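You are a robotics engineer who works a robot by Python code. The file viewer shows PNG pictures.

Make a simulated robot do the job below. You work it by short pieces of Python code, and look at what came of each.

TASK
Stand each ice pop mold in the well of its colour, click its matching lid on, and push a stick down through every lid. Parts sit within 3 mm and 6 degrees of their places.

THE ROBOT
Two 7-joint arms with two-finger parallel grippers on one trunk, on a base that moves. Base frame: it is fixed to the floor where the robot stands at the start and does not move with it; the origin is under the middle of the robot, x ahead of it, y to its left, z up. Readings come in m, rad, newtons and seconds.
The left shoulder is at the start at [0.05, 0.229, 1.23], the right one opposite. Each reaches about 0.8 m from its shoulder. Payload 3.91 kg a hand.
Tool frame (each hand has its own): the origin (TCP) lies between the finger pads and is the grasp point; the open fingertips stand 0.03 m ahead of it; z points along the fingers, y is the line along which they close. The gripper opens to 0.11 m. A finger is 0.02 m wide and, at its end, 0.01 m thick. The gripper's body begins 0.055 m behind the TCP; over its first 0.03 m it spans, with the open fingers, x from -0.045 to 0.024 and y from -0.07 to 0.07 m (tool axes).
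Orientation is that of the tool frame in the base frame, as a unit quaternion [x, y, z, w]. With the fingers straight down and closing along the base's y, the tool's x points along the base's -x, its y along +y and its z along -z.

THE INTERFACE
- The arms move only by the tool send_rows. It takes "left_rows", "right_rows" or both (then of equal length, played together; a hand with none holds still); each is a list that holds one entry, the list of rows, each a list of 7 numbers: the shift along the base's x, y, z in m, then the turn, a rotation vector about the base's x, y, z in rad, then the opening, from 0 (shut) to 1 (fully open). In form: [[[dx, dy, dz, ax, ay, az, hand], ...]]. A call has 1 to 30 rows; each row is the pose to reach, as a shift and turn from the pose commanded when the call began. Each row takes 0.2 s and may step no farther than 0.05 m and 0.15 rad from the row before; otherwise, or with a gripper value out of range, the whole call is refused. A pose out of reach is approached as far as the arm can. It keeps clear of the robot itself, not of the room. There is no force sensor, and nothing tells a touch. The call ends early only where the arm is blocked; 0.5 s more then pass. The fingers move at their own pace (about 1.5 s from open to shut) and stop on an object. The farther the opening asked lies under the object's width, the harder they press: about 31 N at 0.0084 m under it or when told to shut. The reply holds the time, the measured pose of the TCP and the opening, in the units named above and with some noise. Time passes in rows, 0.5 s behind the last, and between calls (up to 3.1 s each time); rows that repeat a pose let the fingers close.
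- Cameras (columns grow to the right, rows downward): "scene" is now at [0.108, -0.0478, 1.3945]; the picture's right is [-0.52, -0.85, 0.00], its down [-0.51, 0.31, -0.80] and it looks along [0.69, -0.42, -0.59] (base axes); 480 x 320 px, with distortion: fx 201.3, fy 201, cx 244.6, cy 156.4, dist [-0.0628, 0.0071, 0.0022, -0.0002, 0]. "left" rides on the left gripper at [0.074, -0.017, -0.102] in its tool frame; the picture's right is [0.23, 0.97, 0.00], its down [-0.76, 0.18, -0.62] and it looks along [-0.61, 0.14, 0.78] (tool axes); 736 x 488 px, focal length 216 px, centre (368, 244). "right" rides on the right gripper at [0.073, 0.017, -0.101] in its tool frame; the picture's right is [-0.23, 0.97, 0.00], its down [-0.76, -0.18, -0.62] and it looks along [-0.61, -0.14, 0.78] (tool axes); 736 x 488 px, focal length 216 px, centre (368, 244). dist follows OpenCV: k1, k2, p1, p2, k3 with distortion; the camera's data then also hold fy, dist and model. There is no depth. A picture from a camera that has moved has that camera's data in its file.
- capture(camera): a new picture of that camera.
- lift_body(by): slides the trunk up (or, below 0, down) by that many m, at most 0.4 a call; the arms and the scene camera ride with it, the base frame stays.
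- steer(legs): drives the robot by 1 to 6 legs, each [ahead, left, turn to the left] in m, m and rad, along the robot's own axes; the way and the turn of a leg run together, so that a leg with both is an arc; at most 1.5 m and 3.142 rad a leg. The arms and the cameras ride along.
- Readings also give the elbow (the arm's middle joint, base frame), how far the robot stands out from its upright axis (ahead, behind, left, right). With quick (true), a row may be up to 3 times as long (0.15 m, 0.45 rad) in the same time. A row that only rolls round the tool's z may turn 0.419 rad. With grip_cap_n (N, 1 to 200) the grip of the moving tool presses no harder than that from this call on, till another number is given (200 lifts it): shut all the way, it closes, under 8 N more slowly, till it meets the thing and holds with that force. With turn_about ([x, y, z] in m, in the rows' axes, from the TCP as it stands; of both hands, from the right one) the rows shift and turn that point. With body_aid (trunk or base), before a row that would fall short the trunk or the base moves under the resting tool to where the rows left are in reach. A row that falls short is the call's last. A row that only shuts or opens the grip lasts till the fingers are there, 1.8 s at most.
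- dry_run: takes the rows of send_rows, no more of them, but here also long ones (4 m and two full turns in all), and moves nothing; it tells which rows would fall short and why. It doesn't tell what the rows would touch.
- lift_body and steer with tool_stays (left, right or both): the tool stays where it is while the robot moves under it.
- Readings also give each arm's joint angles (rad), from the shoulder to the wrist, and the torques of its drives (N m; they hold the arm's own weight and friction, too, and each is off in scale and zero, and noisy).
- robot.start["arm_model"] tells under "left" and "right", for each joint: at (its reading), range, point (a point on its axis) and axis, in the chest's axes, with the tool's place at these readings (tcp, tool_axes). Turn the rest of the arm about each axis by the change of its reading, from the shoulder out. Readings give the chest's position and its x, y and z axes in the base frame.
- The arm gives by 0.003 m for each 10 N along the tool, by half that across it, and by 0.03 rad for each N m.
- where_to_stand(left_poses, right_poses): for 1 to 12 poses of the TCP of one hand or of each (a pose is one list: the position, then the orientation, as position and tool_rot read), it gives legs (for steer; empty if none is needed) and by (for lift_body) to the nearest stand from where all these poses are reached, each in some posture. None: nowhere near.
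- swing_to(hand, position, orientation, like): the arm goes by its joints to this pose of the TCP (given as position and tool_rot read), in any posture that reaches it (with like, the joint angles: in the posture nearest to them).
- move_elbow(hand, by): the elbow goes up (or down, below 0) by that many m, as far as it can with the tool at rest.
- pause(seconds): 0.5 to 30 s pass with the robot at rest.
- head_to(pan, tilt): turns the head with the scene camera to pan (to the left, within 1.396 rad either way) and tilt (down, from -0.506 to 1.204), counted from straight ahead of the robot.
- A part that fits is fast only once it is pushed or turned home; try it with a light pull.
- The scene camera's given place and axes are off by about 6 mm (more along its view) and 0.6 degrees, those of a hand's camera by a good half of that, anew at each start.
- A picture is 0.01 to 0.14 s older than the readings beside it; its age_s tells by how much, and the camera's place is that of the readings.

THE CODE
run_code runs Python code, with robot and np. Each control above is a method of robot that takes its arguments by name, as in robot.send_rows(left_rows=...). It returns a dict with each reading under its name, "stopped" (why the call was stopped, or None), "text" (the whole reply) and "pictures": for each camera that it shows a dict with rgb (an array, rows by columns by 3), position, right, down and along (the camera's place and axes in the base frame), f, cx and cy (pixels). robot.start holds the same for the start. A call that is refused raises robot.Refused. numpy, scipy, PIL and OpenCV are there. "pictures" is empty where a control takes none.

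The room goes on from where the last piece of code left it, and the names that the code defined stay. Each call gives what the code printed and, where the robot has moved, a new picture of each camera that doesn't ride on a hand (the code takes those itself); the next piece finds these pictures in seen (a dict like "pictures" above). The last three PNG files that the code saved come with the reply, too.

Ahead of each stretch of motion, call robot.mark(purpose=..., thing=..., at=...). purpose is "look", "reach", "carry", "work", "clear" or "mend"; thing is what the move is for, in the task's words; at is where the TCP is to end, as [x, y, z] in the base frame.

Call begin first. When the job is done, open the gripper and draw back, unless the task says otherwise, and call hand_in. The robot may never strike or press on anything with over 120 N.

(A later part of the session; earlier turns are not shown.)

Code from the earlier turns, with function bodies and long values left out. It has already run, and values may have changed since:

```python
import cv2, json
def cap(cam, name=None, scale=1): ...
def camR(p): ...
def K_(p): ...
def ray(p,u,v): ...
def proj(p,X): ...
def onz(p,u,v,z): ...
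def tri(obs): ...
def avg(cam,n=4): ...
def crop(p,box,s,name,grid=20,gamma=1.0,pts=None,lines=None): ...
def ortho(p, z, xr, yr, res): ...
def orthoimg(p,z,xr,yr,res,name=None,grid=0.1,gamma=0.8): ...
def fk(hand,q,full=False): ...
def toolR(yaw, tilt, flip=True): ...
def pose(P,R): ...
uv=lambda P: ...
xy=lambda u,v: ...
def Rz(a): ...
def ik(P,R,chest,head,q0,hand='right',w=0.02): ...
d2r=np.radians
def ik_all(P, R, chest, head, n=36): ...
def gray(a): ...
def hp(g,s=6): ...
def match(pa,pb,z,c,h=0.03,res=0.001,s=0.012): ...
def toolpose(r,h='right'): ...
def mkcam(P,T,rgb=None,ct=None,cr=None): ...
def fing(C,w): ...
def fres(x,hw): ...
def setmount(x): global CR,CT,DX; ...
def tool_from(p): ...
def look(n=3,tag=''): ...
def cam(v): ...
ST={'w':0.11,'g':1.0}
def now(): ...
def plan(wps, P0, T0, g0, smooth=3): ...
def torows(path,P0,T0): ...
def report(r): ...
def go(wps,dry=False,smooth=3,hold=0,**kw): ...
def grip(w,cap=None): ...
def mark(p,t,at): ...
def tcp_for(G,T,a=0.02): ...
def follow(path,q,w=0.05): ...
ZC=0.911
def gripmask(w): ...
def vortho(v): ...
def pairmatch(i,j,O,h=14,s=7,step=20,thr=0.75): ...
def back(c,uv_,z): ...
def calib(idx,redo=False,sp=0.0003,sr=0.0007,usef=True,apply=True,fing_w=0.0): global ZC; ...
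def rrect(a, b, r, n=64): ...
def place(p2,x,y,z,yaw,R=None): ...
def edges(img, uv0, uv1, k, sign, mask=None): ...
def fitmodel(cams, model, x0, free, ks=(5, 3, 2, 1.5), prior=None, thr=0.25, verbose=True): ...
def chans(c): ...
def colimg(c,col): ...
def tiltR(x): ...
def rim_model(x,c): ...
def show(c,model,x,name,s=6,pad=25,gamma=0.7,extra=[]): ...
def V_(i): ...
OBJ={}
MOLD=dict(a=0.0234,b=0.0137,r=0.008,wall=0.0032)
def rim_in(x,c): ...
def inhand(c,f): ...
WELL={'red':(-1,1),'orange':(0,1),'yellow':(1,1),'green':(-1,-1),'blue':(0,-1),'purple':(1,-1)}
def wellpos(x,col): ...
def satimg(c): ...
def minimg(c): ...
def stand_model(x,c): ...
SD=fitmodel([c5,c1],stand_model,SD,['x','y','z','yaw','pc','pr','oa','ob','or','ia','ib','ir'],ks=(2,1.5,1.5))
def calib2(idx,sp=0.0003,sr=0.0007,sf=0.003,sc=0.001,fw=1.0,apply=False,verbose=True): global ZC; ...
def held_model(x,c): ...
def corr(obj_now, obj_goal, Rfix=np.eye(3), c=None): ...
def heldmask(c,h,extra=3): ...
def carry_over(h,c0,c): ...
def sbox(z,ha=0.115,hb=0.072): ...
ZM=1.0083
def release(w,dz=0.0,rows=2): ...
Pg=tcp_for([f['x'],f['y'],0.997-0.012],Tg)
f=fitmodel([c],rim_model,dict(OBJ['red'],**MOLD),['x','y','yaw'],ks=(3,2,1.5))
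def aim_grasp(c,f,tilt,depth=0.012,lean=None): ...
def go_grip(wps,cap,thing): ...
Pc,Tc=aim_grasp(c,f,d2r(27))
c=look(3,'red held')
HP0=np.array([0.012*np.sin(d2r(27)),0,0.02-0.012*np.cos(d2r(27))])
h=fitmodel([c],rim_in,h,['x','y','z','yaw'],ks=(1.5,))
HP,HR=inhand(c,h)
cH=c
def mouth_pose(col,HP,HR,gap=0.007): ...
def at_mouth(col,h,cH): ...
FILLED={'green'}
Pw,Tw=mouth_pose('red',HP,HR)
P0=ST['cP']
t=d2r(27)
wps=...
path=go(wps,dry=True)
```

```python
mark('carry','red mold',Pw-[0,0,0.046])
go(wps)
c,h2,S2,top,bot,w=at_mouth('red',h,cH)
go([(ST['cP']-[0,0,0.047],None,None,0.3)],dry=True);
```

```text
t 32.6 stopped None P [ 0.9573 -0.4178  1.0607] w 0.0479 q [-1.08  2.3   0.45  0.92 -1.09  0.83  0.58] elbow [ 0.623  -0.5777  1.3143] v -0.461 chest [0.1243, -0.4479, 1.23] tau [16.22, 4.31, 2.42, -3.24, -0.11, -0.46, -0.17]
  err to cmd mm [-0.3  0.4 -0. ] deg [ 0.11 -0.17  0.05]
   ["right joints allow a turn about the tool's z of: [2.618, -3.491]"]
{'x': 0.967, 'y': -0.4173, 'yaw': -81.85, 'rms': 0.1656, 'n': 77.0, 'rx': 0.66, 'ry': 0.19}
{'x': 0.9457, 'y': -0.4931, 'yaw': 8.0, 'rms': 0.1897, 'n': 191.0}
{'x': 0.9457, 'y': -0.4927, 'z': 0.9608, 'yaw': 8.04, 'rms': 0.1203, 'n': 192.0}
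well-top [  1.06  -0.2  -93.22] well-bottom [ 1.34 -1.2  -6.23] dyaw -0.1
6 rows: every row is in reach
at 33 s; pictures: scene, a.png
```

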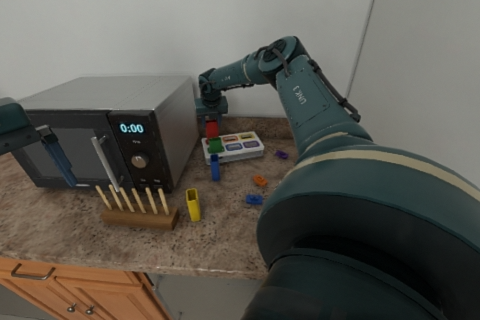

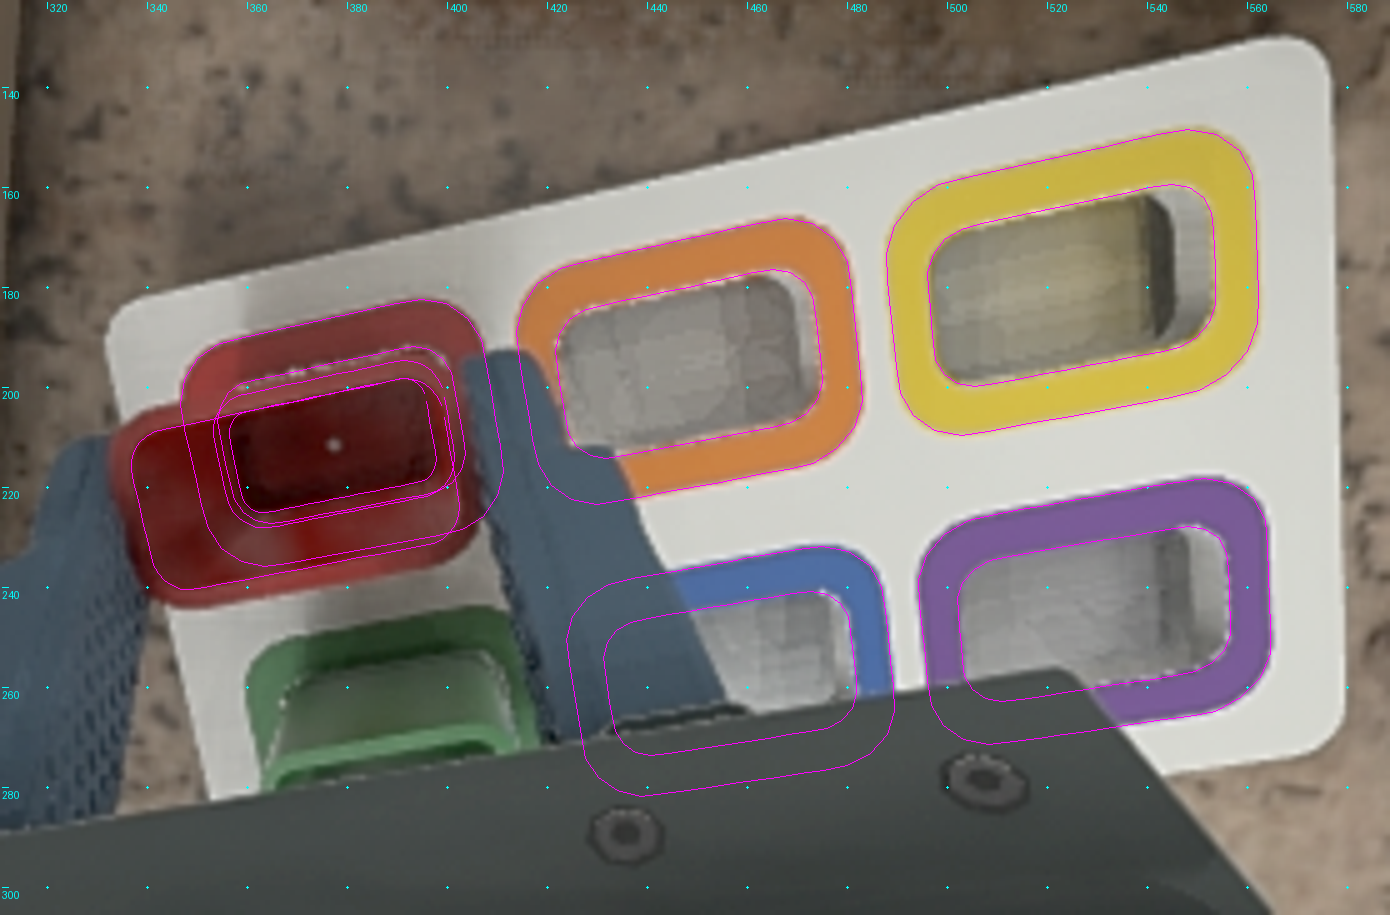

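```python
def insert(col,c,h2,S2,top,bot,w,d=None):
    d=(0.5*(w-top)+0.5*(w-bot))*[1,1,0] if d is None else np.array(d)
    dy=(S2['yaw']+np.pi/2-h2['yaw']+np.pi/2)%np.pi-np.pi/2
    P1,T1=corr(top,top+d,Rz(dy),c); gap=top[2]-0.087-w[2]; dz=top[2]-w[2]-0.0485+0.001
    go([(P1+[0,0,-max(gap-0.004,0.001)],T1,None,0.1),(P1+[0,0,-gap-0.007],T1,None,0.17),(P1+[0,0,-dz],T1,None,0.35)],smooth=2)
    c2=look(3,col+' in')
    h3=fitmodel([c2],rim_in,carry_over(h2,c,c2),['x','y','z','yaw'],ks=(2,1.5))
    print('slip mm',((inhand(c2,h3)[0]-inhand(c,h2)[0])*1000).round(1))
    c2['mask']=heldmask(c2,h3)
    try:
        S3=fitmodel([c2],stand_model,S2,['x','y','z','yaw'],ks=(3,2,1.5),prior={'z':(SD['z'],0.002)})
        print('top-well mm',(np.array([h3['x'],h3['y'],h3['z']])-wellpos(S3,col))*1000)
    except Exception as e: print(e)
    crop(c2,(200,60,620,300),3,'a.png',20,0.8); c2.pop('mask'); return c2,h3
c,h3=insert('red',c,h2,S2,top,bot,w,d=[0.0011,-0.0005,0])
```

```text
t 33.9 stopped None P [ 0.9595 -0.4183  1.015 ] w 0.0479 q [-1.16  2.38  0.29  0.9  -0.89  0.68  0.53] elbow [ 0.6272 -0.5553  1.3048] v -0.438 chest [0.1238, -0.448, 1.2304] tau [15.35, 4.21, 1.3, -3.31, -0.1, -0.39, -0.06]
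  err to cmd mm [ 0.8  0.4 -0. ] deg [ 0.09 -0.17  0.19]
   ["right joints allow a turn about the tool's z of: [2.618, -3.491]"]
{'x': 0.9691, 'y': -0.4172, 'z': 1.0064, 'yaw': -80.95, 'rms': 0.213, 'n': 30.0}
slip mm [-0.9 -0.7  1.7]
{'x': 0.9466, 'y': -0.4937, 'z': 0.9595, 'yaw': 8.09, 'rms': 0.1553, 'n': 202.0}
top-well mm [ 0.1387  1.3267 46.8582]
at 34 s; pictures: scene, a.png
```

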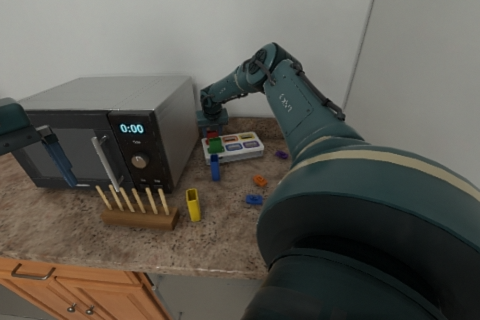

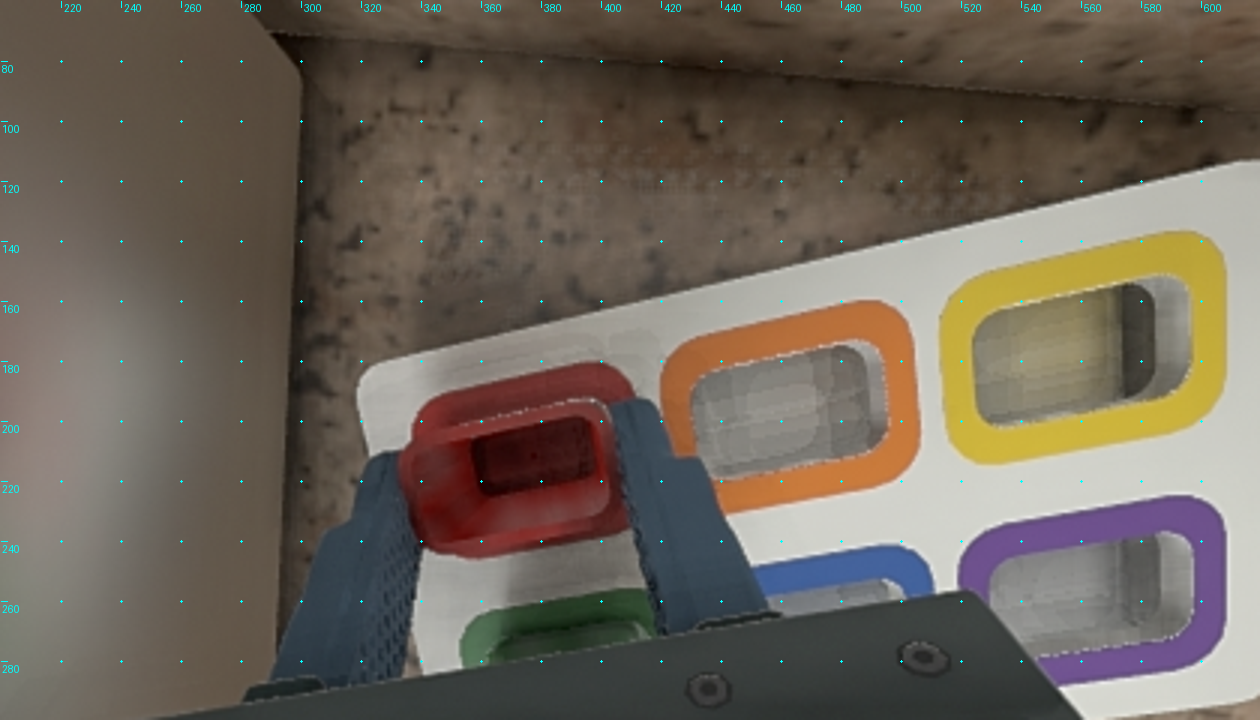

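```python
mark('clear','red mold',ST['cP']+[0,0,0.05])
release(0.058)
FILLED.add('red')
c=look(3,'red released'); f=fitmodel([c],rim_in,dict(h3,z=ZM),['x','y','yaw'],ks=(2,1.5)); OBJ['red']=f; print(wellpos(SD,'red'))
crop(c,(280,140,480,290),5,'b.png',20,0.6)
c1=V_(1)
for col,(u,v,yw) in dict(orange=(156.5,113.5,88),purple=(107,215.7,112),yellow=(420.6,201.5,7),blue=(342.5,246.5,3)).items():
    P=onz(c1,u,v,0.997)
    OBJ[col]=fitmodel([c1],rim_model,dict(MOLD,x=P[0],y=P[1],z=0.997,yaw=d2r(yw),col=col),['x','y','yaw'],ks=(3,2,1.5))
f=OBJ['orange']; t=d2r(27); Tg=toolR(f['yaw']-np.pi/2,t); Pg=tcp_for([f['x'],f['y'],0.997-0.012],Tg)
P0=ST['cP']
wps=[(P0+[0,0,0.055],None,0.058),(Pg+[0.03,0.04,0.08],Tg,0.07),(Pg+[0,0,0.055],Tg,0.07)]
path=go(wps,dry=True); q=follow(path[::2]+[(Pg,Tg,0)],ST['q'])
```

```text
t 34.5 stopped None P [ 0.9598 -0.4168  1.0152] w 0.0576 q [-1.16  2.38  0.29  0.9  -0.89  0.68  0.53] elbow [ 0.6272 -0.5553  1.3048] v -0.438 chest [0.1243, -0.4479, 1.2302] tau [15.8, 4.08, 1.68, -4.14, -0.09, -0.5, -0.15]
  err to cmd mm [1.  1.9 0.2] deg [ 0.04 -0.19  0.14]
   ["right joints allow a turn about the tool's z of: [2.618, -3.491]"]
{'x': 0.9695, 'y': -0.4159, 'yaw': -81.23, 'rms': 0.1647, 'n': 33.0}
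[ 0.9674 -0.4178  0.96  ]
{'x': 0.7336, 'y': -0.7448, 'yaw': 83.35, 'rms': 0.2921, 'n': 91.0}
{'x': 0.972, 'y': -0.8149, 'yaw': 107.58, 'rms': 0.3292, 'n': 91.0}
{'x': 0.635, 'y': -0.3584, 'yaw': 6.03, 'rms': 0.2966, 'n': 91.0}
{'x': 0.797, 'y': -0.4216, 'yaw': -1.66, 'rms': 0.2036, 'n': 91.0}
13 rows: every row is in reach
[ 0.959 -0.419  1.027] [-1.13  2.37  0.29  0.9  -0.89  0.71  0.53] 0.0000 [ 0.62 -0.56  1.31] v -0.44
[ 0.941 -0.444  1.069] [-0.89  2.33  0.16  1.09 -0.97  0.73  0.6 ] 0.0001 [ 0.61 -0.59  1.35] v -0.47
[ 0.893 -0.51   1.074] [-0.54  2.3  -0.19  1.44 -1.06  0.6   0.76] 0.0001 [ 0.58 -0.64  1.39] v -0.53
[ 0.844 -0.579  1.077] [-0.26  2.36 -0.54  1.69 -1.09  0.47  0.82] 0.0001 [ 0.54 -0.67  1.43] v -0.57
[ 0.795 -0.647  1.08 ] [-0.05  2.43 -0.84  1.88 -1.1   0.36  0.79] 0.0001 [ 0.5  -0.7   1.46] v -0.60
[ 0.747 -0.713  1.074] [ 0.13  2.48 -1.12  2.   -1.12  0.26  0.7 ] 0.0001 [ 0.46 -0.72  1.46] v -0.63
[ 0.725 -0.744  1.058] [ 0.19  2.48 -1.26  2.03 -1.15  0.19  0.65] 0.0000 [ 0.45 -0.74  1.46] v -0.65
[ 0.725 -0.744  1.003] [ 0.41  2.29 -1.36  2.01 -1.82  0.32  1.18] 0.0003 [ 0.46 -0.79  1.4 ] v -0.70
at 35 s; pictures: scene, b.png
```

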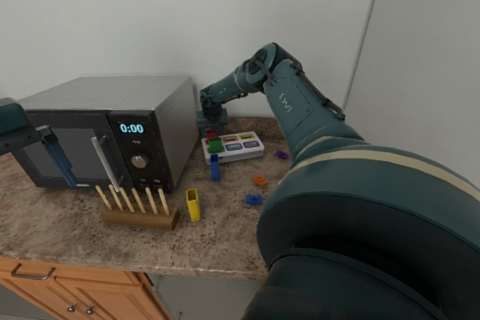

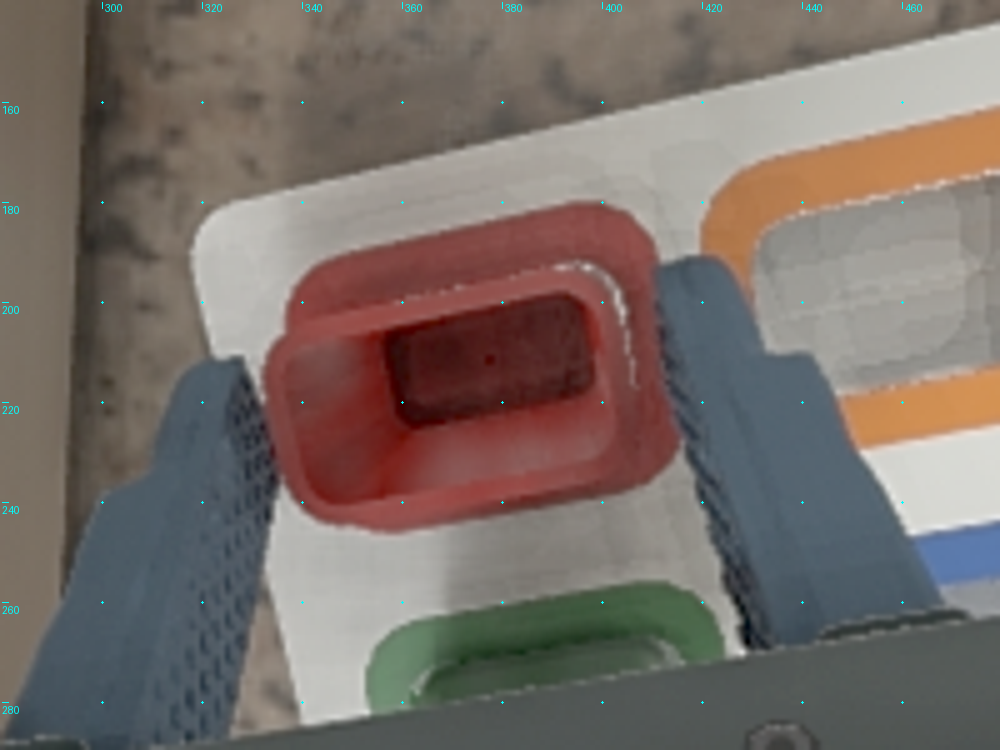

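```python
mark('reach','orange mold',Pg)
go(wps)
def hover_mold(col):
    c=look(3,col+' hover'); c['mask']=gripmask(ST['w'])
    f=fitmodel([c],rim_model,dict(OBJ[col],**MOLD,z=0.997),['x','y','yaw'],ks=(5,3,2,1.5))
    f=fitmodel([c],rim_model,f,['x','y','z','yaw'],ks=(1.5,),prior={'z':(0.997,0.001)})
    crop(c,(0,0,736,330),2,'a.png',40,0.8,lines=[proj(c,m[0]) for m in rim_model(f,c)]); c.pop('mask')
    return c,f
c,f=hover_mold('orange')
Pc,Tc=aim_grasp(c,f,t); print(Pc-ST['cP'])
path=go([(Pc+[0,0,0.03],Tc,0.068,0.6),(Pc,Tc,0.064,0.5)],dry=True); follow(path,ST['q'])
```

```text
t 37.6 stopped None P [ 0.7247 -0.7427  1.0569] w 0.0697 q [ 0.28  2.46 -1.26  2.04 -1.29  0.26  0.74] elbow [ 0.4374 -0.7543  1.4496] v -0.667 chest [0.1243, -0.448, 1.2302] tau [-0.78, 10.22, 1.91, -2.6, -0.01, -0.32, -0.07]
  err to cmd mm [ 0.1  1.  -1. ] deg [0.13 0.22 0.26]
   ["right joints allow a turn about the tool's z of: [4.189, -3.84]"]
{'x': 0.7351, 'y': -0.7476, 'yaw': 83.5, 'rms': 0.1797, 'n': 117.0}
{'x': 0.7351, 'y': -0.7476, 'z': 0.9972, 'yaw': 83.52, 'rms': 0.1801, 'n': 118.0}
[ 0.0014 -0.0039 -0.0538]
5 rows: every row is in reach
[ 0.725 -0.745  1.052] [ 0.24  2.45 -1.27  2.03 -1.31  0.22  0.78] 0.0000 [ 0.45 -0.75  1.45] v -0.66
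[ 0.726 -0.746  1.039] [ 0.15  2.43 -1.27  2.02 -1.35  0.14  0.85] 0.0001 [ 0.46 -0.74  1.45] v -0.64
[ 0.726 -0.748  1.021] [ 0.19  2.37 -1.29  2.01 -1.65  0.16  1.11] 0.0003 [ 0.47 -0.75  1.44] v -0.66
[ 0.726 -0.748  1.009] [ 0.28  2.32 -1.32  2.01 -1.81  0.22  1.23] 0.0001 [ 0.47 -0.77  1.42] v -0.68
[ 0.726 -0.748  1.004] [ 0.3   2.3  -1.33  2.01 -1.86  0.24  1.26] 0.0000 [ 0.47 -0.77  1.42] v -0.68
at 38 s; pictures: scene, a.png
```

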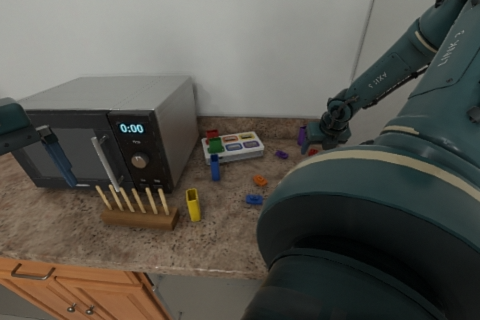

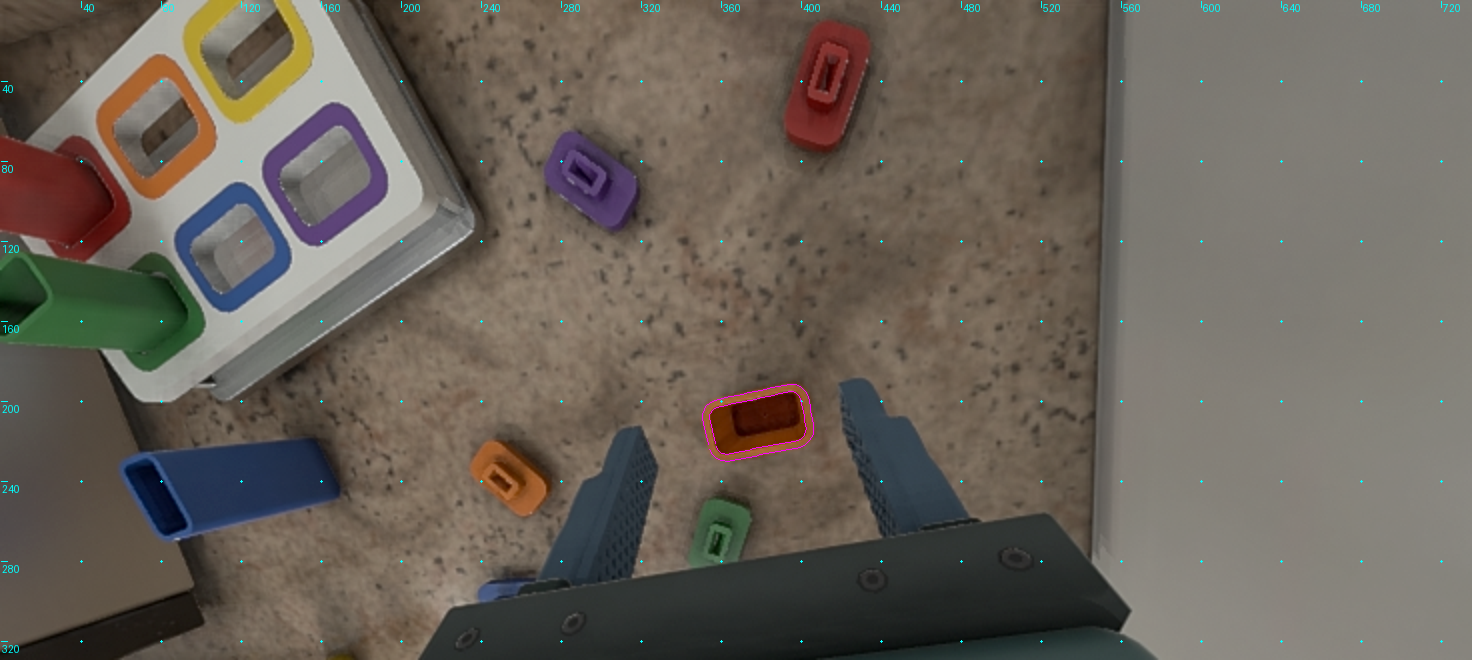

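```python
print('wall',uv(onz(c,547.5,200,ZC)),uv(onz(c,555,30,ZC)))
go([(Pc+[0,0,0.03],Tc,0.068,0.6),(Pc,Tc,0.064,0.5)])
c=look(3,'orange pre'); f=fitmodel([c],rim_in,f,['x','y','yaw'],ks=(4,3,2,1.5)); print(inhand(c,f))
```

```text
wall [ 0.8339 -0.7993] [ 1.0028 -0.8033]
t 39.1 stopped None P [ 0.726  -0.746   1.0053] w 0.0638 q [-0.23  2.43 -1.22  2.01 -1.26 -0.18  0.91] elbow [ 0.5213 -0.6779  1.445 ] v -0.577 chest [0.1244, -0.4479, 1.2302] tau [2.59, 10.86, -0.7, -1.97, 0.15, -0.47, -0.14]
  err to cmd mm [-0.   1.6  1.3] deg [0.06 0.02 0.16]
   ["right joints allow a turn about the tool's z of: [5.061, -4.189]"]
{'x': 0.7341, 'y': -0.7471, 'yaw': 83.39, 'rms': 0.2868, 'n': 55.0}
(array([0.0036, 0.0002, 0.0109]), array([[ 0.0009, -0.8894,  0.4572],
       [-1.    , -0.0005,  0.0008],
       [-0.0005, -0.4572, -0.8894]]))
at 39 s; pictures: scene
```

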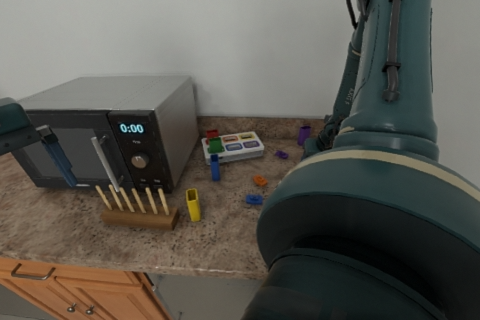

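```python
grip(0.0,14)
def held_fit(col,f,t):
    c=look(3,col+' held')
    HP0=np.array([0.012*np.sin(t),0.0005,0.02-0.012*np.cos(t)]); p=c['P']+c['T']@HP0
    h=fitmodel([c],rim_in,dict(f,x=p[0],y=p[1],z=p[2]),['x','y','yaw'],ks=(4,3,2,1.5))
    h=fitmodel([c],rim_in,h,['x','y','z','yaw'],ks=(1.5,1.5))
    print('in hand',inhand(c,h)[0]); show(c,held_model,h,'b.png',8,30,0.55)
    return c,h
cH,h=held_fit('orange',f,t); HP,HR=inhand(cH,h)
Pw,Tw=mouth_pose('orange',HP,HR); P0=ST['cP']
wps=[(P0+[0,0,0.085],None),(np.r_[0.90,-0.56,1.122],Tw),(np.r_[Pw[:2],1.122],Tw),(Pw,Tw,None,0.55)]
path=go(wps,dry=True); q=follow(path[::2]+[path[-1]],ST['q'])
```

```text
t 40.4 stopped None P [ 0.7267 -0.7462  1.0045] w 0.0474 q [-0.24  2.43 -1.22  2.01 -1.24 -0.18  0.9 ] elbow [ 0.5265 -0.6743  1.4462] v -0.573 chest [0.1243, -0.448, 1.2302] tau [2.35, 11.02, -0.72, -2.13, 0.08, -0.44, -0.17]
  err to cmd mm [0.8 1.4 0.5] deg [-0.08  0.03 -0.04]
   ["right joints allow a turn about the tool's z of: [5.061, -4.189]"]
{'x': 0.7351, 'y': -0.7484, 'yaw': 83.33, 'rms': 0.1087, 'n': 32.0}
{'x': 0.7351, 'y': -0.7483, 'z': 0.9981, 'yaw': 83.4, 'rms': 0.1207, 'n': 32.0}
in hand [0.0047 0.001  0.0096]
15 rows: every row is in reach
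[ 0.726 -0.748  1.016] [-0.15  2.44 -1.24  2.01 -1.31 -0.11  0.93] 0.0001 [ 0.51 -0.69  1.45] v -0.59
[ 0.734 -0.739  1.079] [ 0.26  2.49 -1.22  2.01 -1.13  0.3   0.61] 0.0002 [ 0.44 -0.75  1.46] v -0.66
[ 0.784 -0.685  1.1  ] [ 0.18  2.42 -0.97  1.89 -1.08  0.44  0.61] 0.0000 [ 0.46 -0.74  1.45] v -0.65
[ 0.841 -0.623  1.111] [-0.01  2.31 -0.68  1.68 -1.05  0.57  0.57] 0.0001 [ 0.51 -0.72  1.43] v -0.62
[ 0.899 -0.562  1.12 ] [-0.32  2.25 -0.33  1.41 -0.96  0.68  0.47] 0.0001 [ 0.56 -0.68  1.41] v -0.57
[ 0.954 -0.504  1.119] [-0.72  2.3  -0.02  1.05 -0.79  0.78  0.35] 0.0002 [ 0.6  -0.62  1.37] v -0.50
[ 0.969 -0.489  1.084] [-0.9   2.31  0.07  0.94 -0.74  0.75  0.33] 0.0001 [ 0.61 -0.59  1.35] v -0.48
[ 0.969 -0.489  1.06 ] [-0.95  2.31  0.08  0.94 -0.73  0.7   0.34] 0.0000 [ 0.62 -0.59  1.33] v -0.48
[ 0.969 -0.489  1.06 ] [-0.95  2.31  0.08  0.94 -0.73  0.7   0.34] 0.0000 [ 0.62 -0.59  1.33] v -0.48
at 40 s; pictures: scene, b.png
```

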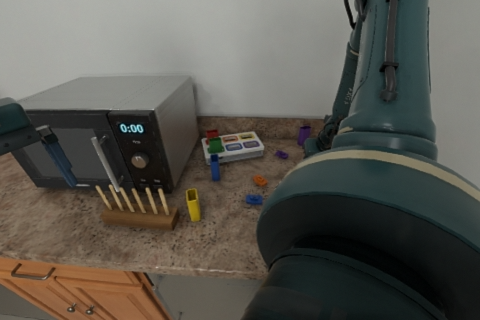

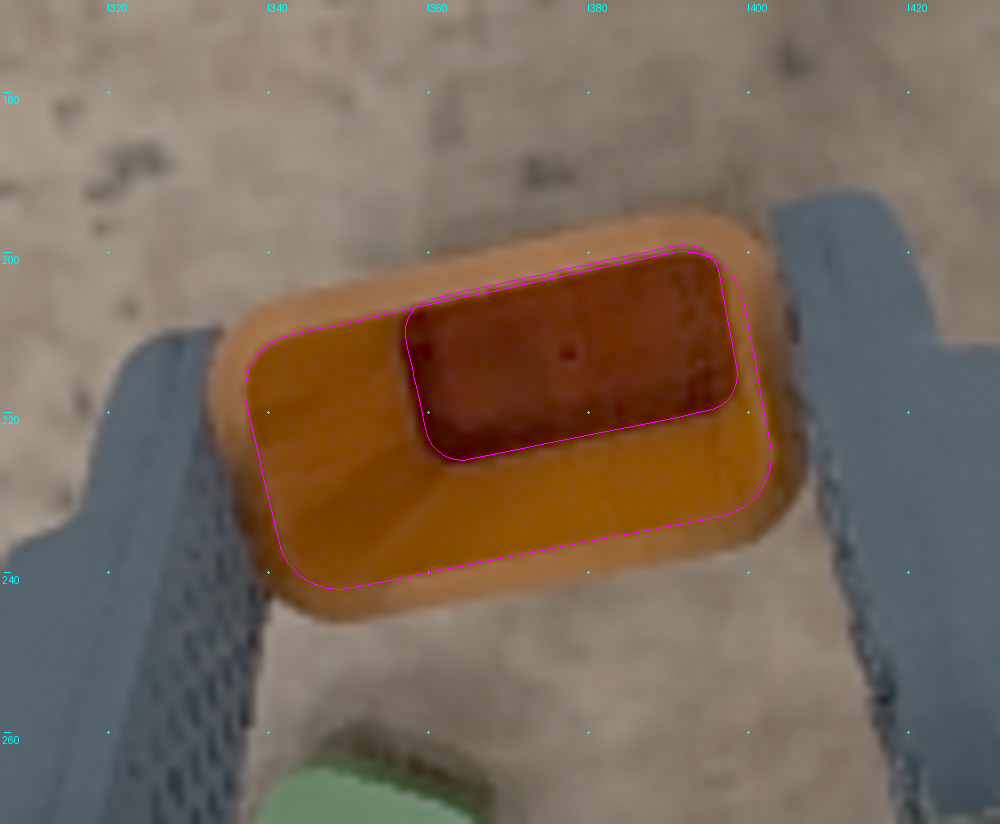

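```python
wps=[(P0+[0,0,0.08],None),(np.r_[0.90,-0.58,1.095],Tw),(np.r_[Pw[:2],1.09],Tw),(Pw,Tw,None,0.5)]
mark('carry','orange mold',Pw-[0,0,0.046])
go(wps)
c,h2,S2,top,bot,w=at_mouth('orange',h,cH)
```

```text
t 43.4 stopped None P [ 0.9696 -0.4864  1.0602] w 0.0474 q [-0.97  2.25  0.22  0.94 -0.91  0.75  0.41] elbow [ 0.6169 -0.6057  1.3258] v -0.489 chest [0.1241, -0.4475, 1.2308] tau [14.63, 6.1, 1.86, -3.59, -0.11, -0.6, -0.11]
  err to cmd mm [ 0.9  2.1 -0.3] deg [-0.35 -0.16 -0.15]
   ["right joints allow a turn about the tool's z of: [2.967, -3.491]"]
{'x': 0.9783, 'y': -0.4864, 'yaw': 97.78, 'rms': 0.1677, 'n': 84.0, 'rx': 0.05, 'ry': 0.18}
{'x': 0.9455, 'y': -0.4928, 'yaw': 8.04, 'rms': 0.2, 'n': 89.0}
{'x': 0.9455, 'y': -0.4925, 'z': 0.9609, 'yaw': 8.05, 'rms': 0.1139, 'n': 90.0}
well-top [ -0.44  -1.51 -92.91] well-bottom [-0.17 -1.59 -5.91] dyaw 0.28
at 43 s; pictures: scene, a.png
```

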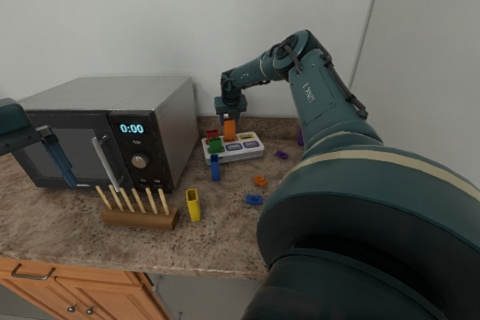

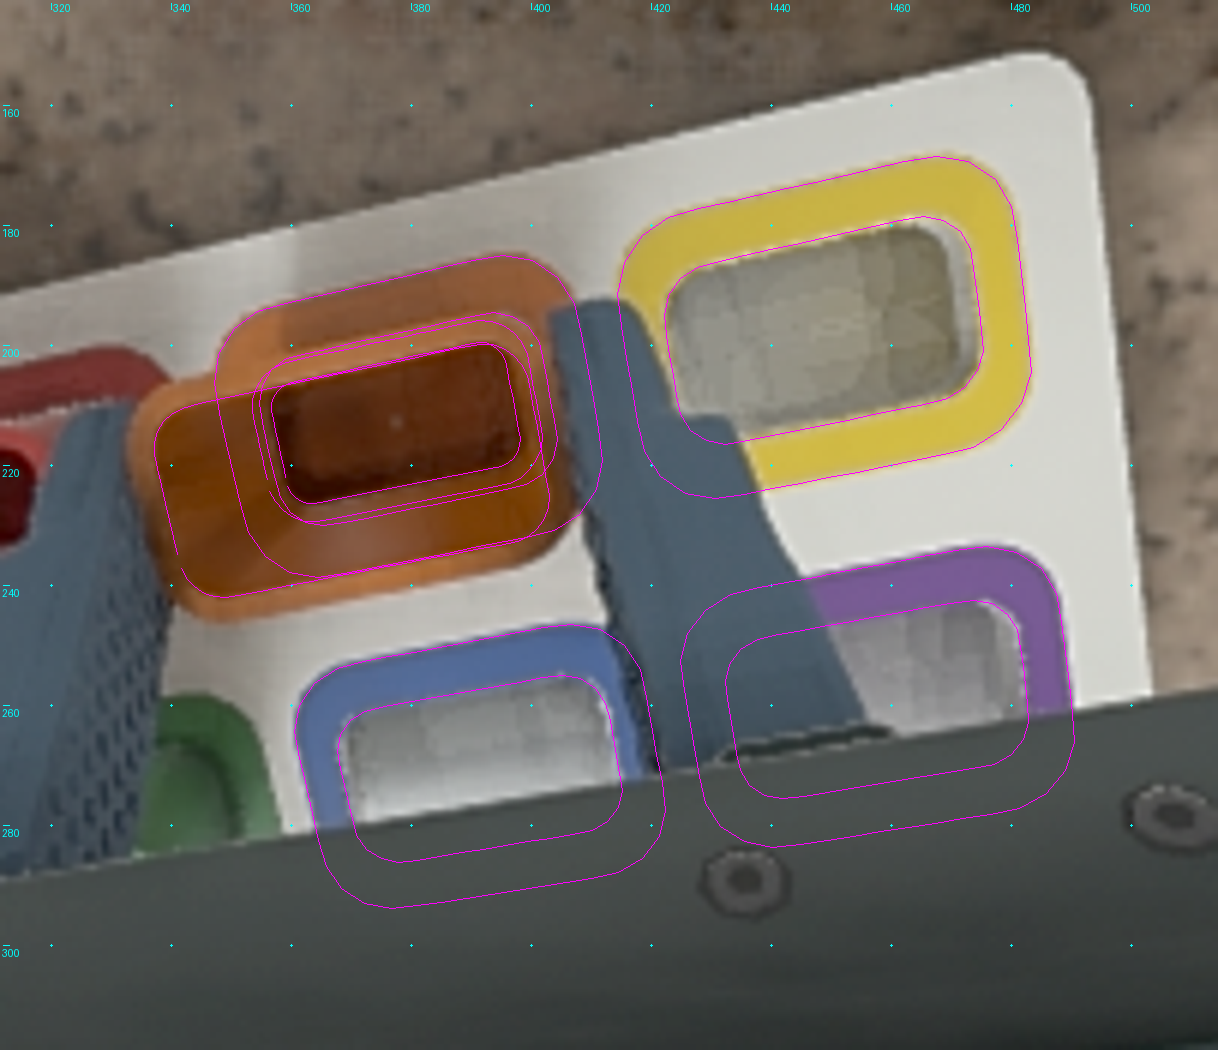

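```python
c,h3=insert('orange',c,h2,S2,top,bot,w)
```

```text
t 44.9 stopped None P [ 0.9695 -0.4902  1.0156] w 0.0474 q [-1.09  2.24  0.24  0.92 -0.89  0.66  0.4 ] elbow [ 0.626  -0.5994  1.3036] v -0.482 chest [0.124, -0.4476, 1.2309] tau [13.85, 4.61, 1.46, -3.24, -0.08, -0.44, -0.06]
  err to cmd mm [ 1.  -0.   0.5] deg [-0.2  -0.28  0.09]
   ["right joints allow a turn about the tool's z of: [3.142, -3.491]"]
{'x': 0.9782, 'y': -0.4899, 'z': 1.0087, 'yaw': 98.5, 'rms': 0.1576, 'n': 27.0}
slip mm [-0.2 -0.2  0.4]
{'x': 0.9456, 'y': -0.4943, 'z': 0.9601, 'yaw': 8.05, 'rms': 0.1261, 'n': 76.0}
top-well mm [ 0.1674 -0.1353 48.6109]
at 45 s; pictures: scene, a.png
```

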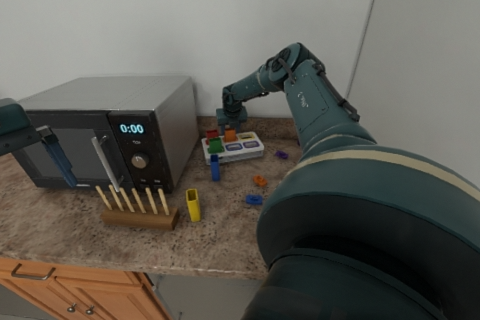

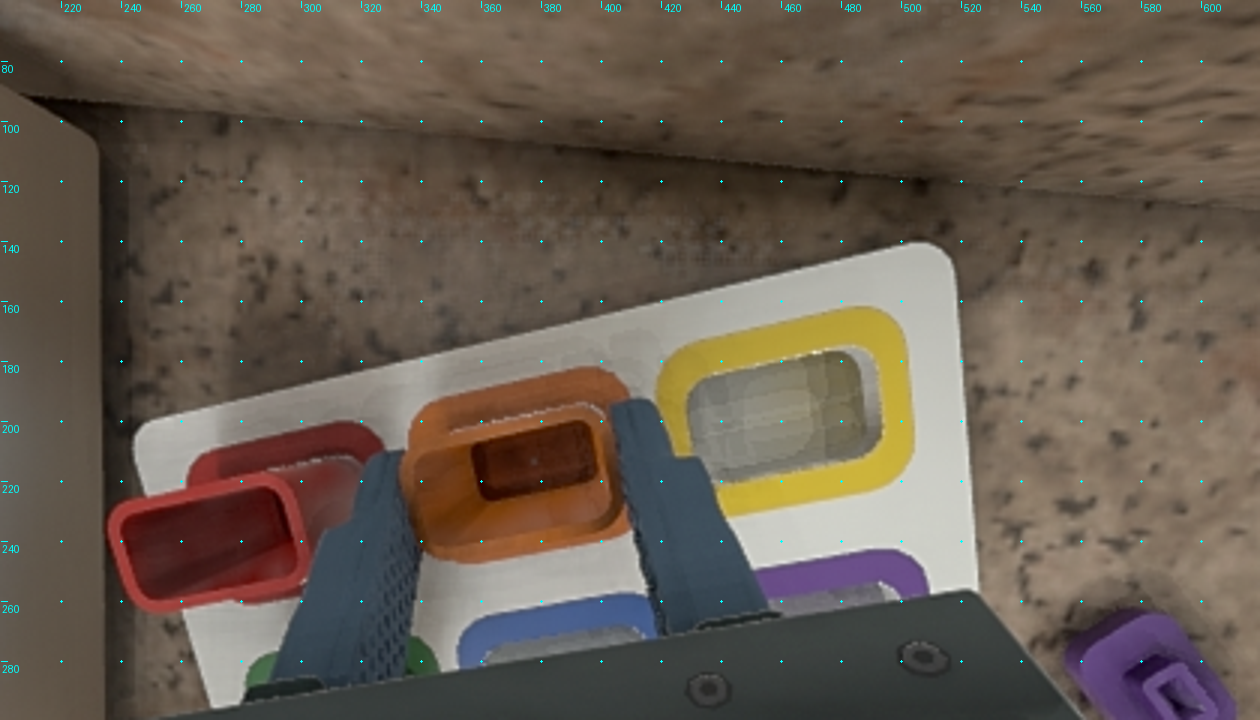

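```python
mark('clear','orange mold',ST['cP']+[0,0,0.05])
release(0.056); FILLED.add('orange'); OBJ['orange']=h3
f=OBJ['yellow']; t=d2r(27); Tg=toolR(f['yaw']+np.pi/2,t); Pg=tcp_for([f['x'],f['y'],0.997-0.012],Tg)
P0=ST['cP']
wps=[(P0+[0,0,0.055],None,0.056),(np.r_[0.88,-0.48,1.085],toolR(d2r(22),t),0.06),(Pg+[0.03,-0.02,0.075],toolR(d2r(88),t),0.07),(Pg+[0,0,0.055],Tg,0.07)]
path=go(wps,dry=True)
mark('reach','yellow mold',Pg)
go(wps)
c,f=hover_mold('yellow')
Pc,Tc=aim_grasp(c,f,t); print(Pc-ST['cP'])
```

```text
t 45.4 stopped None P [ 0.9707 -0.4883  1.0152] w 0.0558 q [-1.09  2.24  0.24  0.92 -0.88  0.67  0.39] elbow [ 0.6264 -0.6     1.3032] v -0.482 chest [0.1241, -0.4476, 1.2308] tau [13.38, 5.83, 1.84, -3.93, 0.0, -0.42, -0.19]
  err to cmd mm [2.3 1.8 0.1] deg [-0.08 -0.11  0.04]
   ["right joints allow a turn about the tool's z of: [3.142, -3.491]"]
15 rows: every row is in reach
t 48.9 stopped None P [ 0.6365 -0.3664  1.0563] w 0.0697 q [-0.32  1.95  0.1   2.09 -1.17  0.75 -0.41] elbow [ 0.5754 -0.7217  1.3345] v -0.611 chest [0.1242, -0.4475, 1.2308] tau [8.15, 7.44, 3.66, -0.97, 0.15, -0.42, -0.16]
  err to cmd mm [ 0.5  1.1 -1.6] deg [0.01 0.02 0.  ]
   ["right joints allow a turn about the tool's z of: [4.363, -2.618]"]
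{'x': 0.6358, 'y': -0.357, 'yaw': 6.73, 'rms': 0.3128, 'n': 119.0}
{'x': 0.6358, 'y': -0.357, 'z': 0.9968, 'yaw': 6.74, 'rms': 0.2999, 'n': 120.0}
[ 0.0004  0.0003 -0.0536]
at 49 s; pictures: scene, a.png
```

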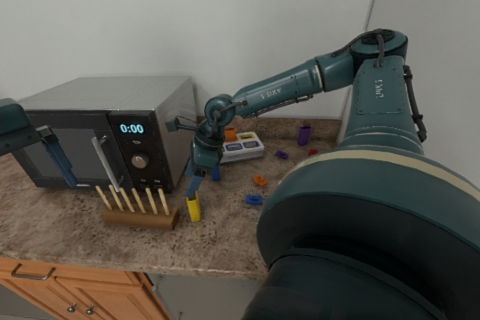

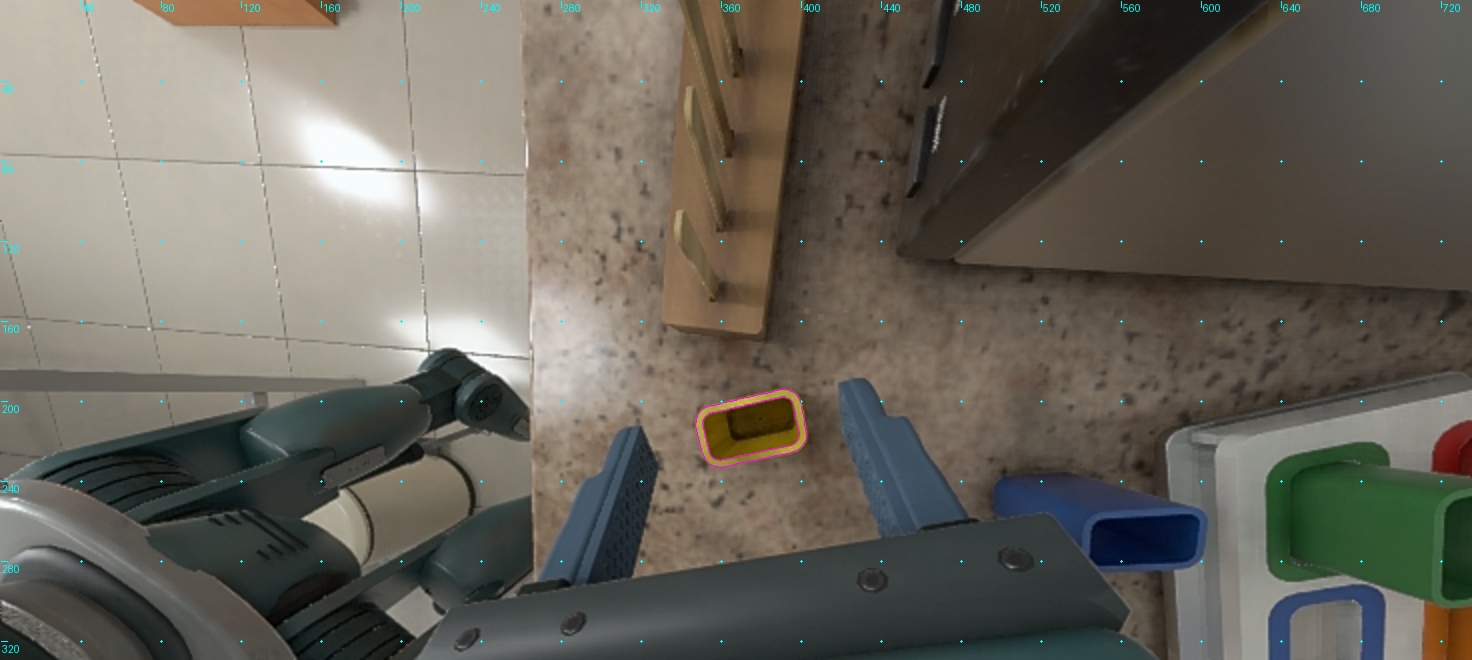

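```python
go_grip([(Pc+[0,0,0.03],Tc,0.068,0.6),(Pc,Tc,0.064,0.5)],14,'yellow mold')
cH,h=held_fit('yellow',f,t); HP,HR=inhand(cH,h)
Pw,Tw=mouth_pose('yellow',HP,HR); P0=ST['cP']
wps=[(P0+[0,0,0.105],None),(np.r_[0.76,-0.49,1.118],toolR(d2r(55),t)),(np.r_[0.92,-0.555,1.10],toolR(d2r(14),t)),(np.r_[Pw[:2],1.09],Tw),(Pw,Tw,None,0.5)]
path=go(wps,dry=True); q=follow(path[::3]+[path[-1]],ST['q'])
```

```text
t 51.8 stopped None P [ 0.6376 -0.365   1.0037] w 0.0474 q [-0.55  1.97  0.14  2.07 -1.23  0.59 -0.42] elbow [ 0.5857 -0.7045  1.3261] v -0.592 chest [0.1242, -0.4475, 1.2308] tau [8.94, 7.07, 3.51, -0.3, 0.05, -0.51, -0.1]
  err to cmd mm [ 1.3  2.1 -0.5] deg [-0.09  0.07 -0.09]
   ["right joints allow a turn about the tool's z of: [4.887, -2.618]"]
{'x': 0.6378, 'y': -0.3567, 'yaw': 6.56, 'rms': 0.1916, 'n': 37.0}
{'x': 0.6375, 'y': -0.3568, 'z': 0.9965, 'yaw': 6.54, 'rms': 0.1072, 'n': 36.0}
in hand [0.0041 0.0009 0.0101]
18 rows: every row is in reach
[ 0.636 -0.367  1.016] [-0.48  1.95  0.12  2.08 -1.22  0.63 -0.43] 0.0000 [ 0.58 -0.71  1.33] v -0.60
[ 0.651 -0.382  1.108] [-0.08  1.97 -0.    2.07 -1.07  0.87 -0.4 ] 0.0001 [ 0.55 -0.74  1.35] v -0.64
[ 0.717 -0.447  1.115] [ 0.17  2.09 -0.38  1.98 -1.02  0.77 -0.28] 0.0001 [ 0.52 -0.76  1.38] v -0.66
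[ 0.793 -0.503  1.114] [ 0.1   2.14 -0.45  1.79 -1.02  0.7  -0.06] 0.0000 [ 0.52 -0.75  1.39] v -0.65
[ 0.882 -0.539  1.104] [-0.25  2.16 -0.3   1.47 -0.96  0.67  0.18] 0.0001 [ 0.56 -0.7   1.39] v -0.60
[ 0.973 -0.559  1.081] [-0.81  2.18  0.01  0.93 -0.73  0.75  0.17] 0.0003 [ 0.61 -0.64  1.34] v -0.52
[ 0.979 -0.559  1.061] [-0.91  2.18  0.05  0.88 -0.7   0.74  0.15] 0.0000 [ 0.61 -0.63  1.32] v -0.51
at 52 s; pictures: scene, b.png
```

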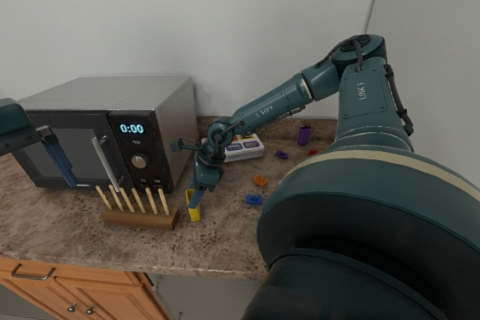

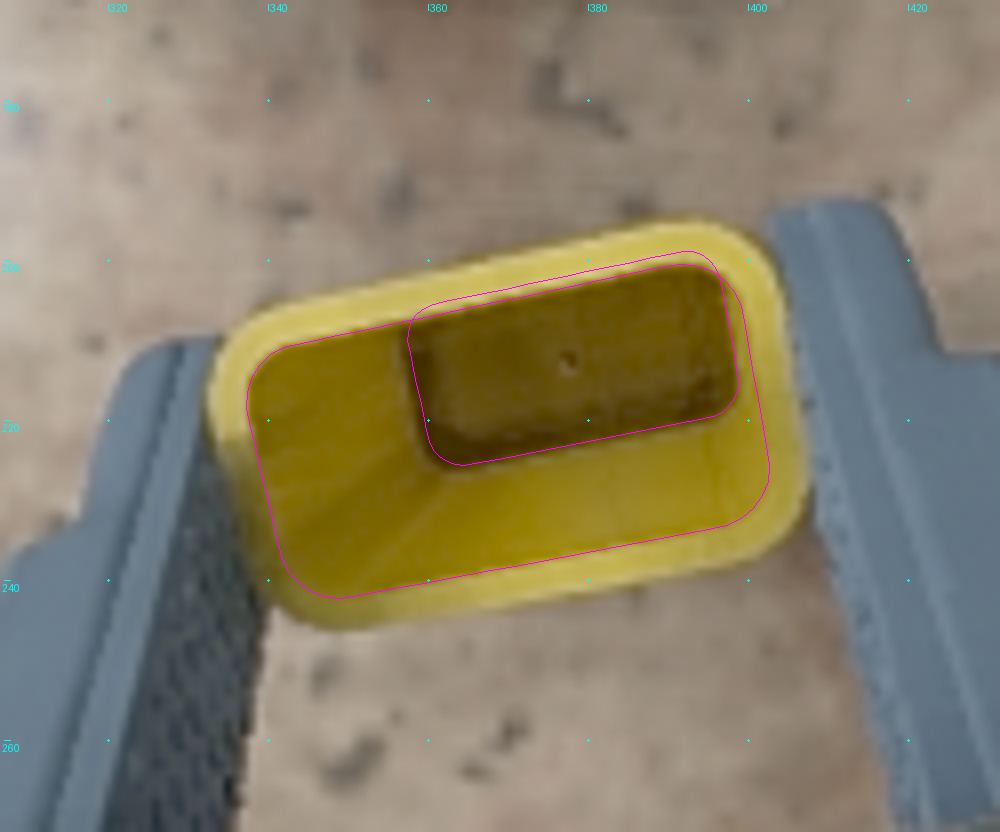

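```python
_sm=stand_model
def stand_model(x,c):
    out=_sm(x,c)
    if 'ha' in x:
        p,n=rrect(x['ha'],x['hb'],x['hr'],160); a=(x['x'],x['y'],x['z'],x['yaw']+np.pi/2); P=place(p,*a);Po=place(p+n*.001,*a)
        out.append((P,Po,minimg(c),-1,(((c['position']-P)*(Po-P)).sum(1)<0)))
    return out
c5=V_(5); cv2.fillPoly(c5['mask'],[np.array([[325,205],[410,190],[415,250],[330,255]])],0)
S5=fitmodel([c5],stand_model,dict(SD,ha=0.117,hb=0.072,hr=0.008),['x','y','yaw','ha','hb','hr'],ks=(4,3,2,1.5))
SD.update(ha=S5['ha'],hb=S5['hb'],hr=S5['hr'])
mark('carry','yellow mold',Pw-[0,0,0.046])
go(wps)
c,h2,S2,top,bot,w=at_mouth('yellow',h,cH)
```

```text
{'x': 0.9446, 'y': -0.4929, 'yaw': 8.13, 'rms': 0.1905, 'n': 510.0, 'ha': 0.1172, 'hb': 0.0695, 'hr': 0.0104}
t 55.8 stopped None P [ 0.9811 -0.5596  1.0619] w 0.0474 q [-0.92  2.1   0.23  0.88 -0.91  0.79  0.22] elbow [ 0.6131 -0.6454  1.3101] v -0.529 chest [0.1243, -0.4475, 1.2309] tau [11.98, 7.35, 2.59, -3.86, 0.04, -0.52, -0.15]
  err to cmd mm [ 2.  -0.3  0.7] deg [ 0.09 -0.05  0.09]
   ["right joints allow a turn about the tool's z of: [3.491, -3.316]"]
{'x': 0.9893, 'y': -0.5594, 'yaw': -81.86, 'rms': 0.1666, 'n': 82.0, 'rx': 0.6, 'ry': 0.38}
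{'x': 0.9477, 'y': -0.4936, 'yaw': 8.04, 'rms': 0.3307, 'n': 115.0}
{'x': 0.9476, 'y': -0.494, 'z': 0.9611, 'yaw': 8.08, 'rms': 0.1773, 'n': 116.0}
well-top [  0.73  -0.62 -93.67] well-bottom [ 1.31 -1.53 -6.68] dyaw -0.06
at 56 s; pictures: scene, a.png
```

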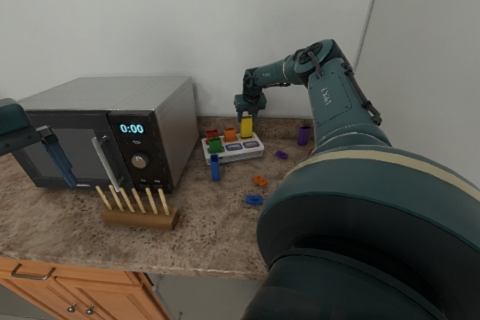

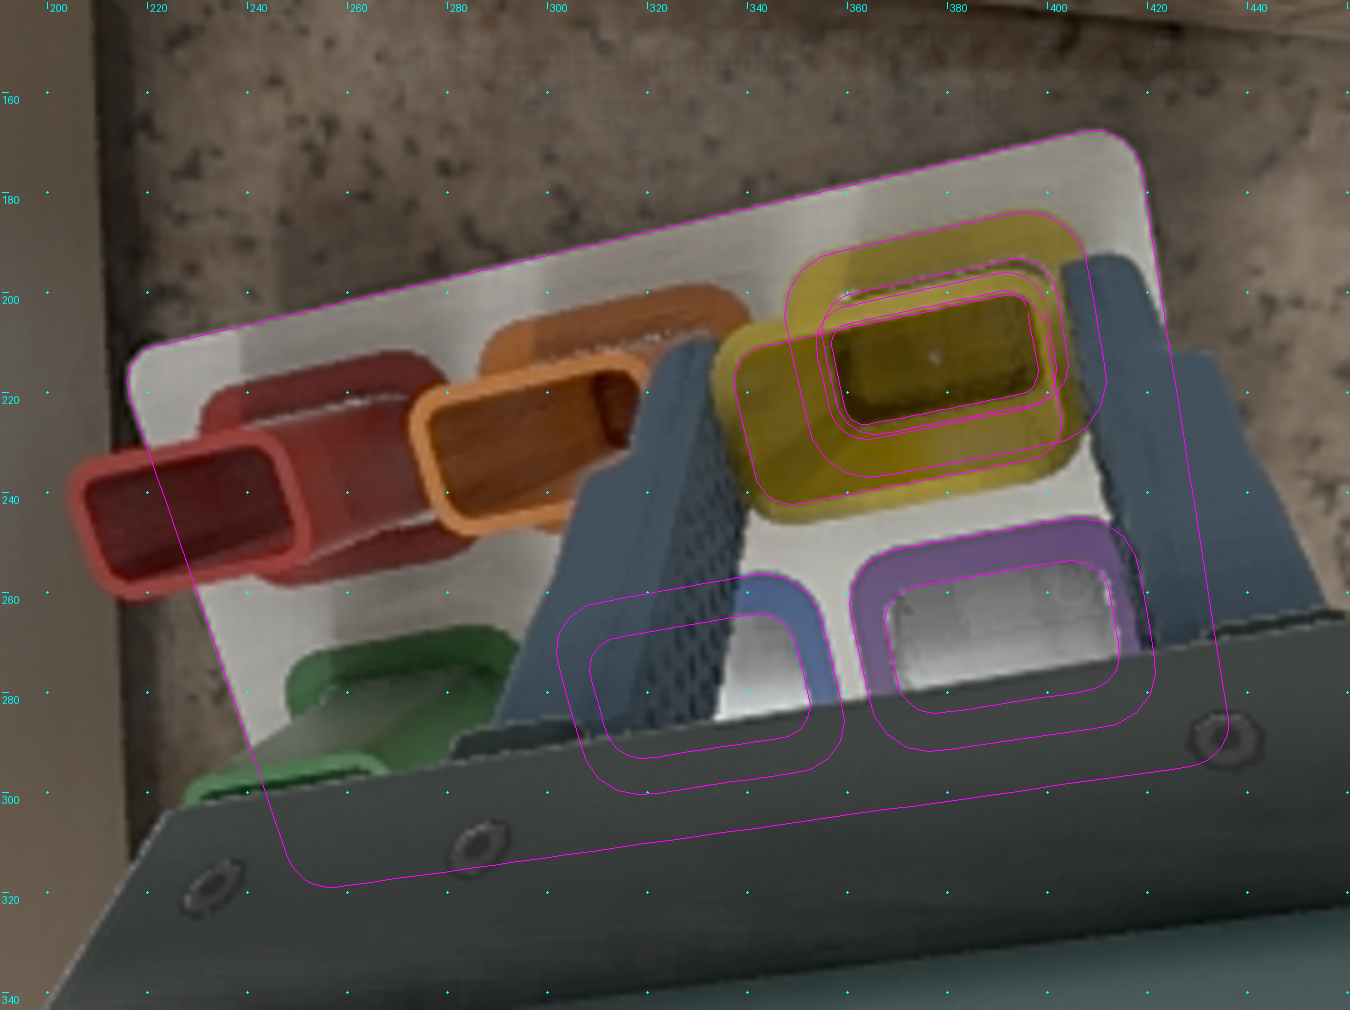

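```python
c,h3=insert('yellow',c,h2,S2,top,bot,w)
```

```text
t 57.2 stopped None P [ 0.9808 -0.5596  1.0171] w 0.0474 q [-1.07  2.1   0.27  0.85 -0.86  0.7   0.2 ] elbow [ 0.6227 -0.6412  1.2919] v -0.523 chest [0.124, -0.4476, 1.231] tau [11.35, 6.68, 1.9, -3.05, 0.09, -0.61, -0.06]
  err to cmd mm [0.7 0.8 2. ] deg [ 0.15 -0.19  0.07]
   ["right joints allow a turn about the tool's z of: [3.316, -3.316]"]
{'x': 0.989, 'y': -0.5593, 'z': 1.0098, 'yaw': -81.79, 'rms': 0.0774, 'n': 31.0}
slip mm [-0.  -0.   0.1]
{'x': 0.9461, 'y': -0.4939, 'z': 0.9605, 'yaw': 8.04, 'rms': 0.1244, 'n': 91.0}
top-well mm [ 0.6106  0.6686 49.3127]
at 57 s; pictures: scene, a.png
```

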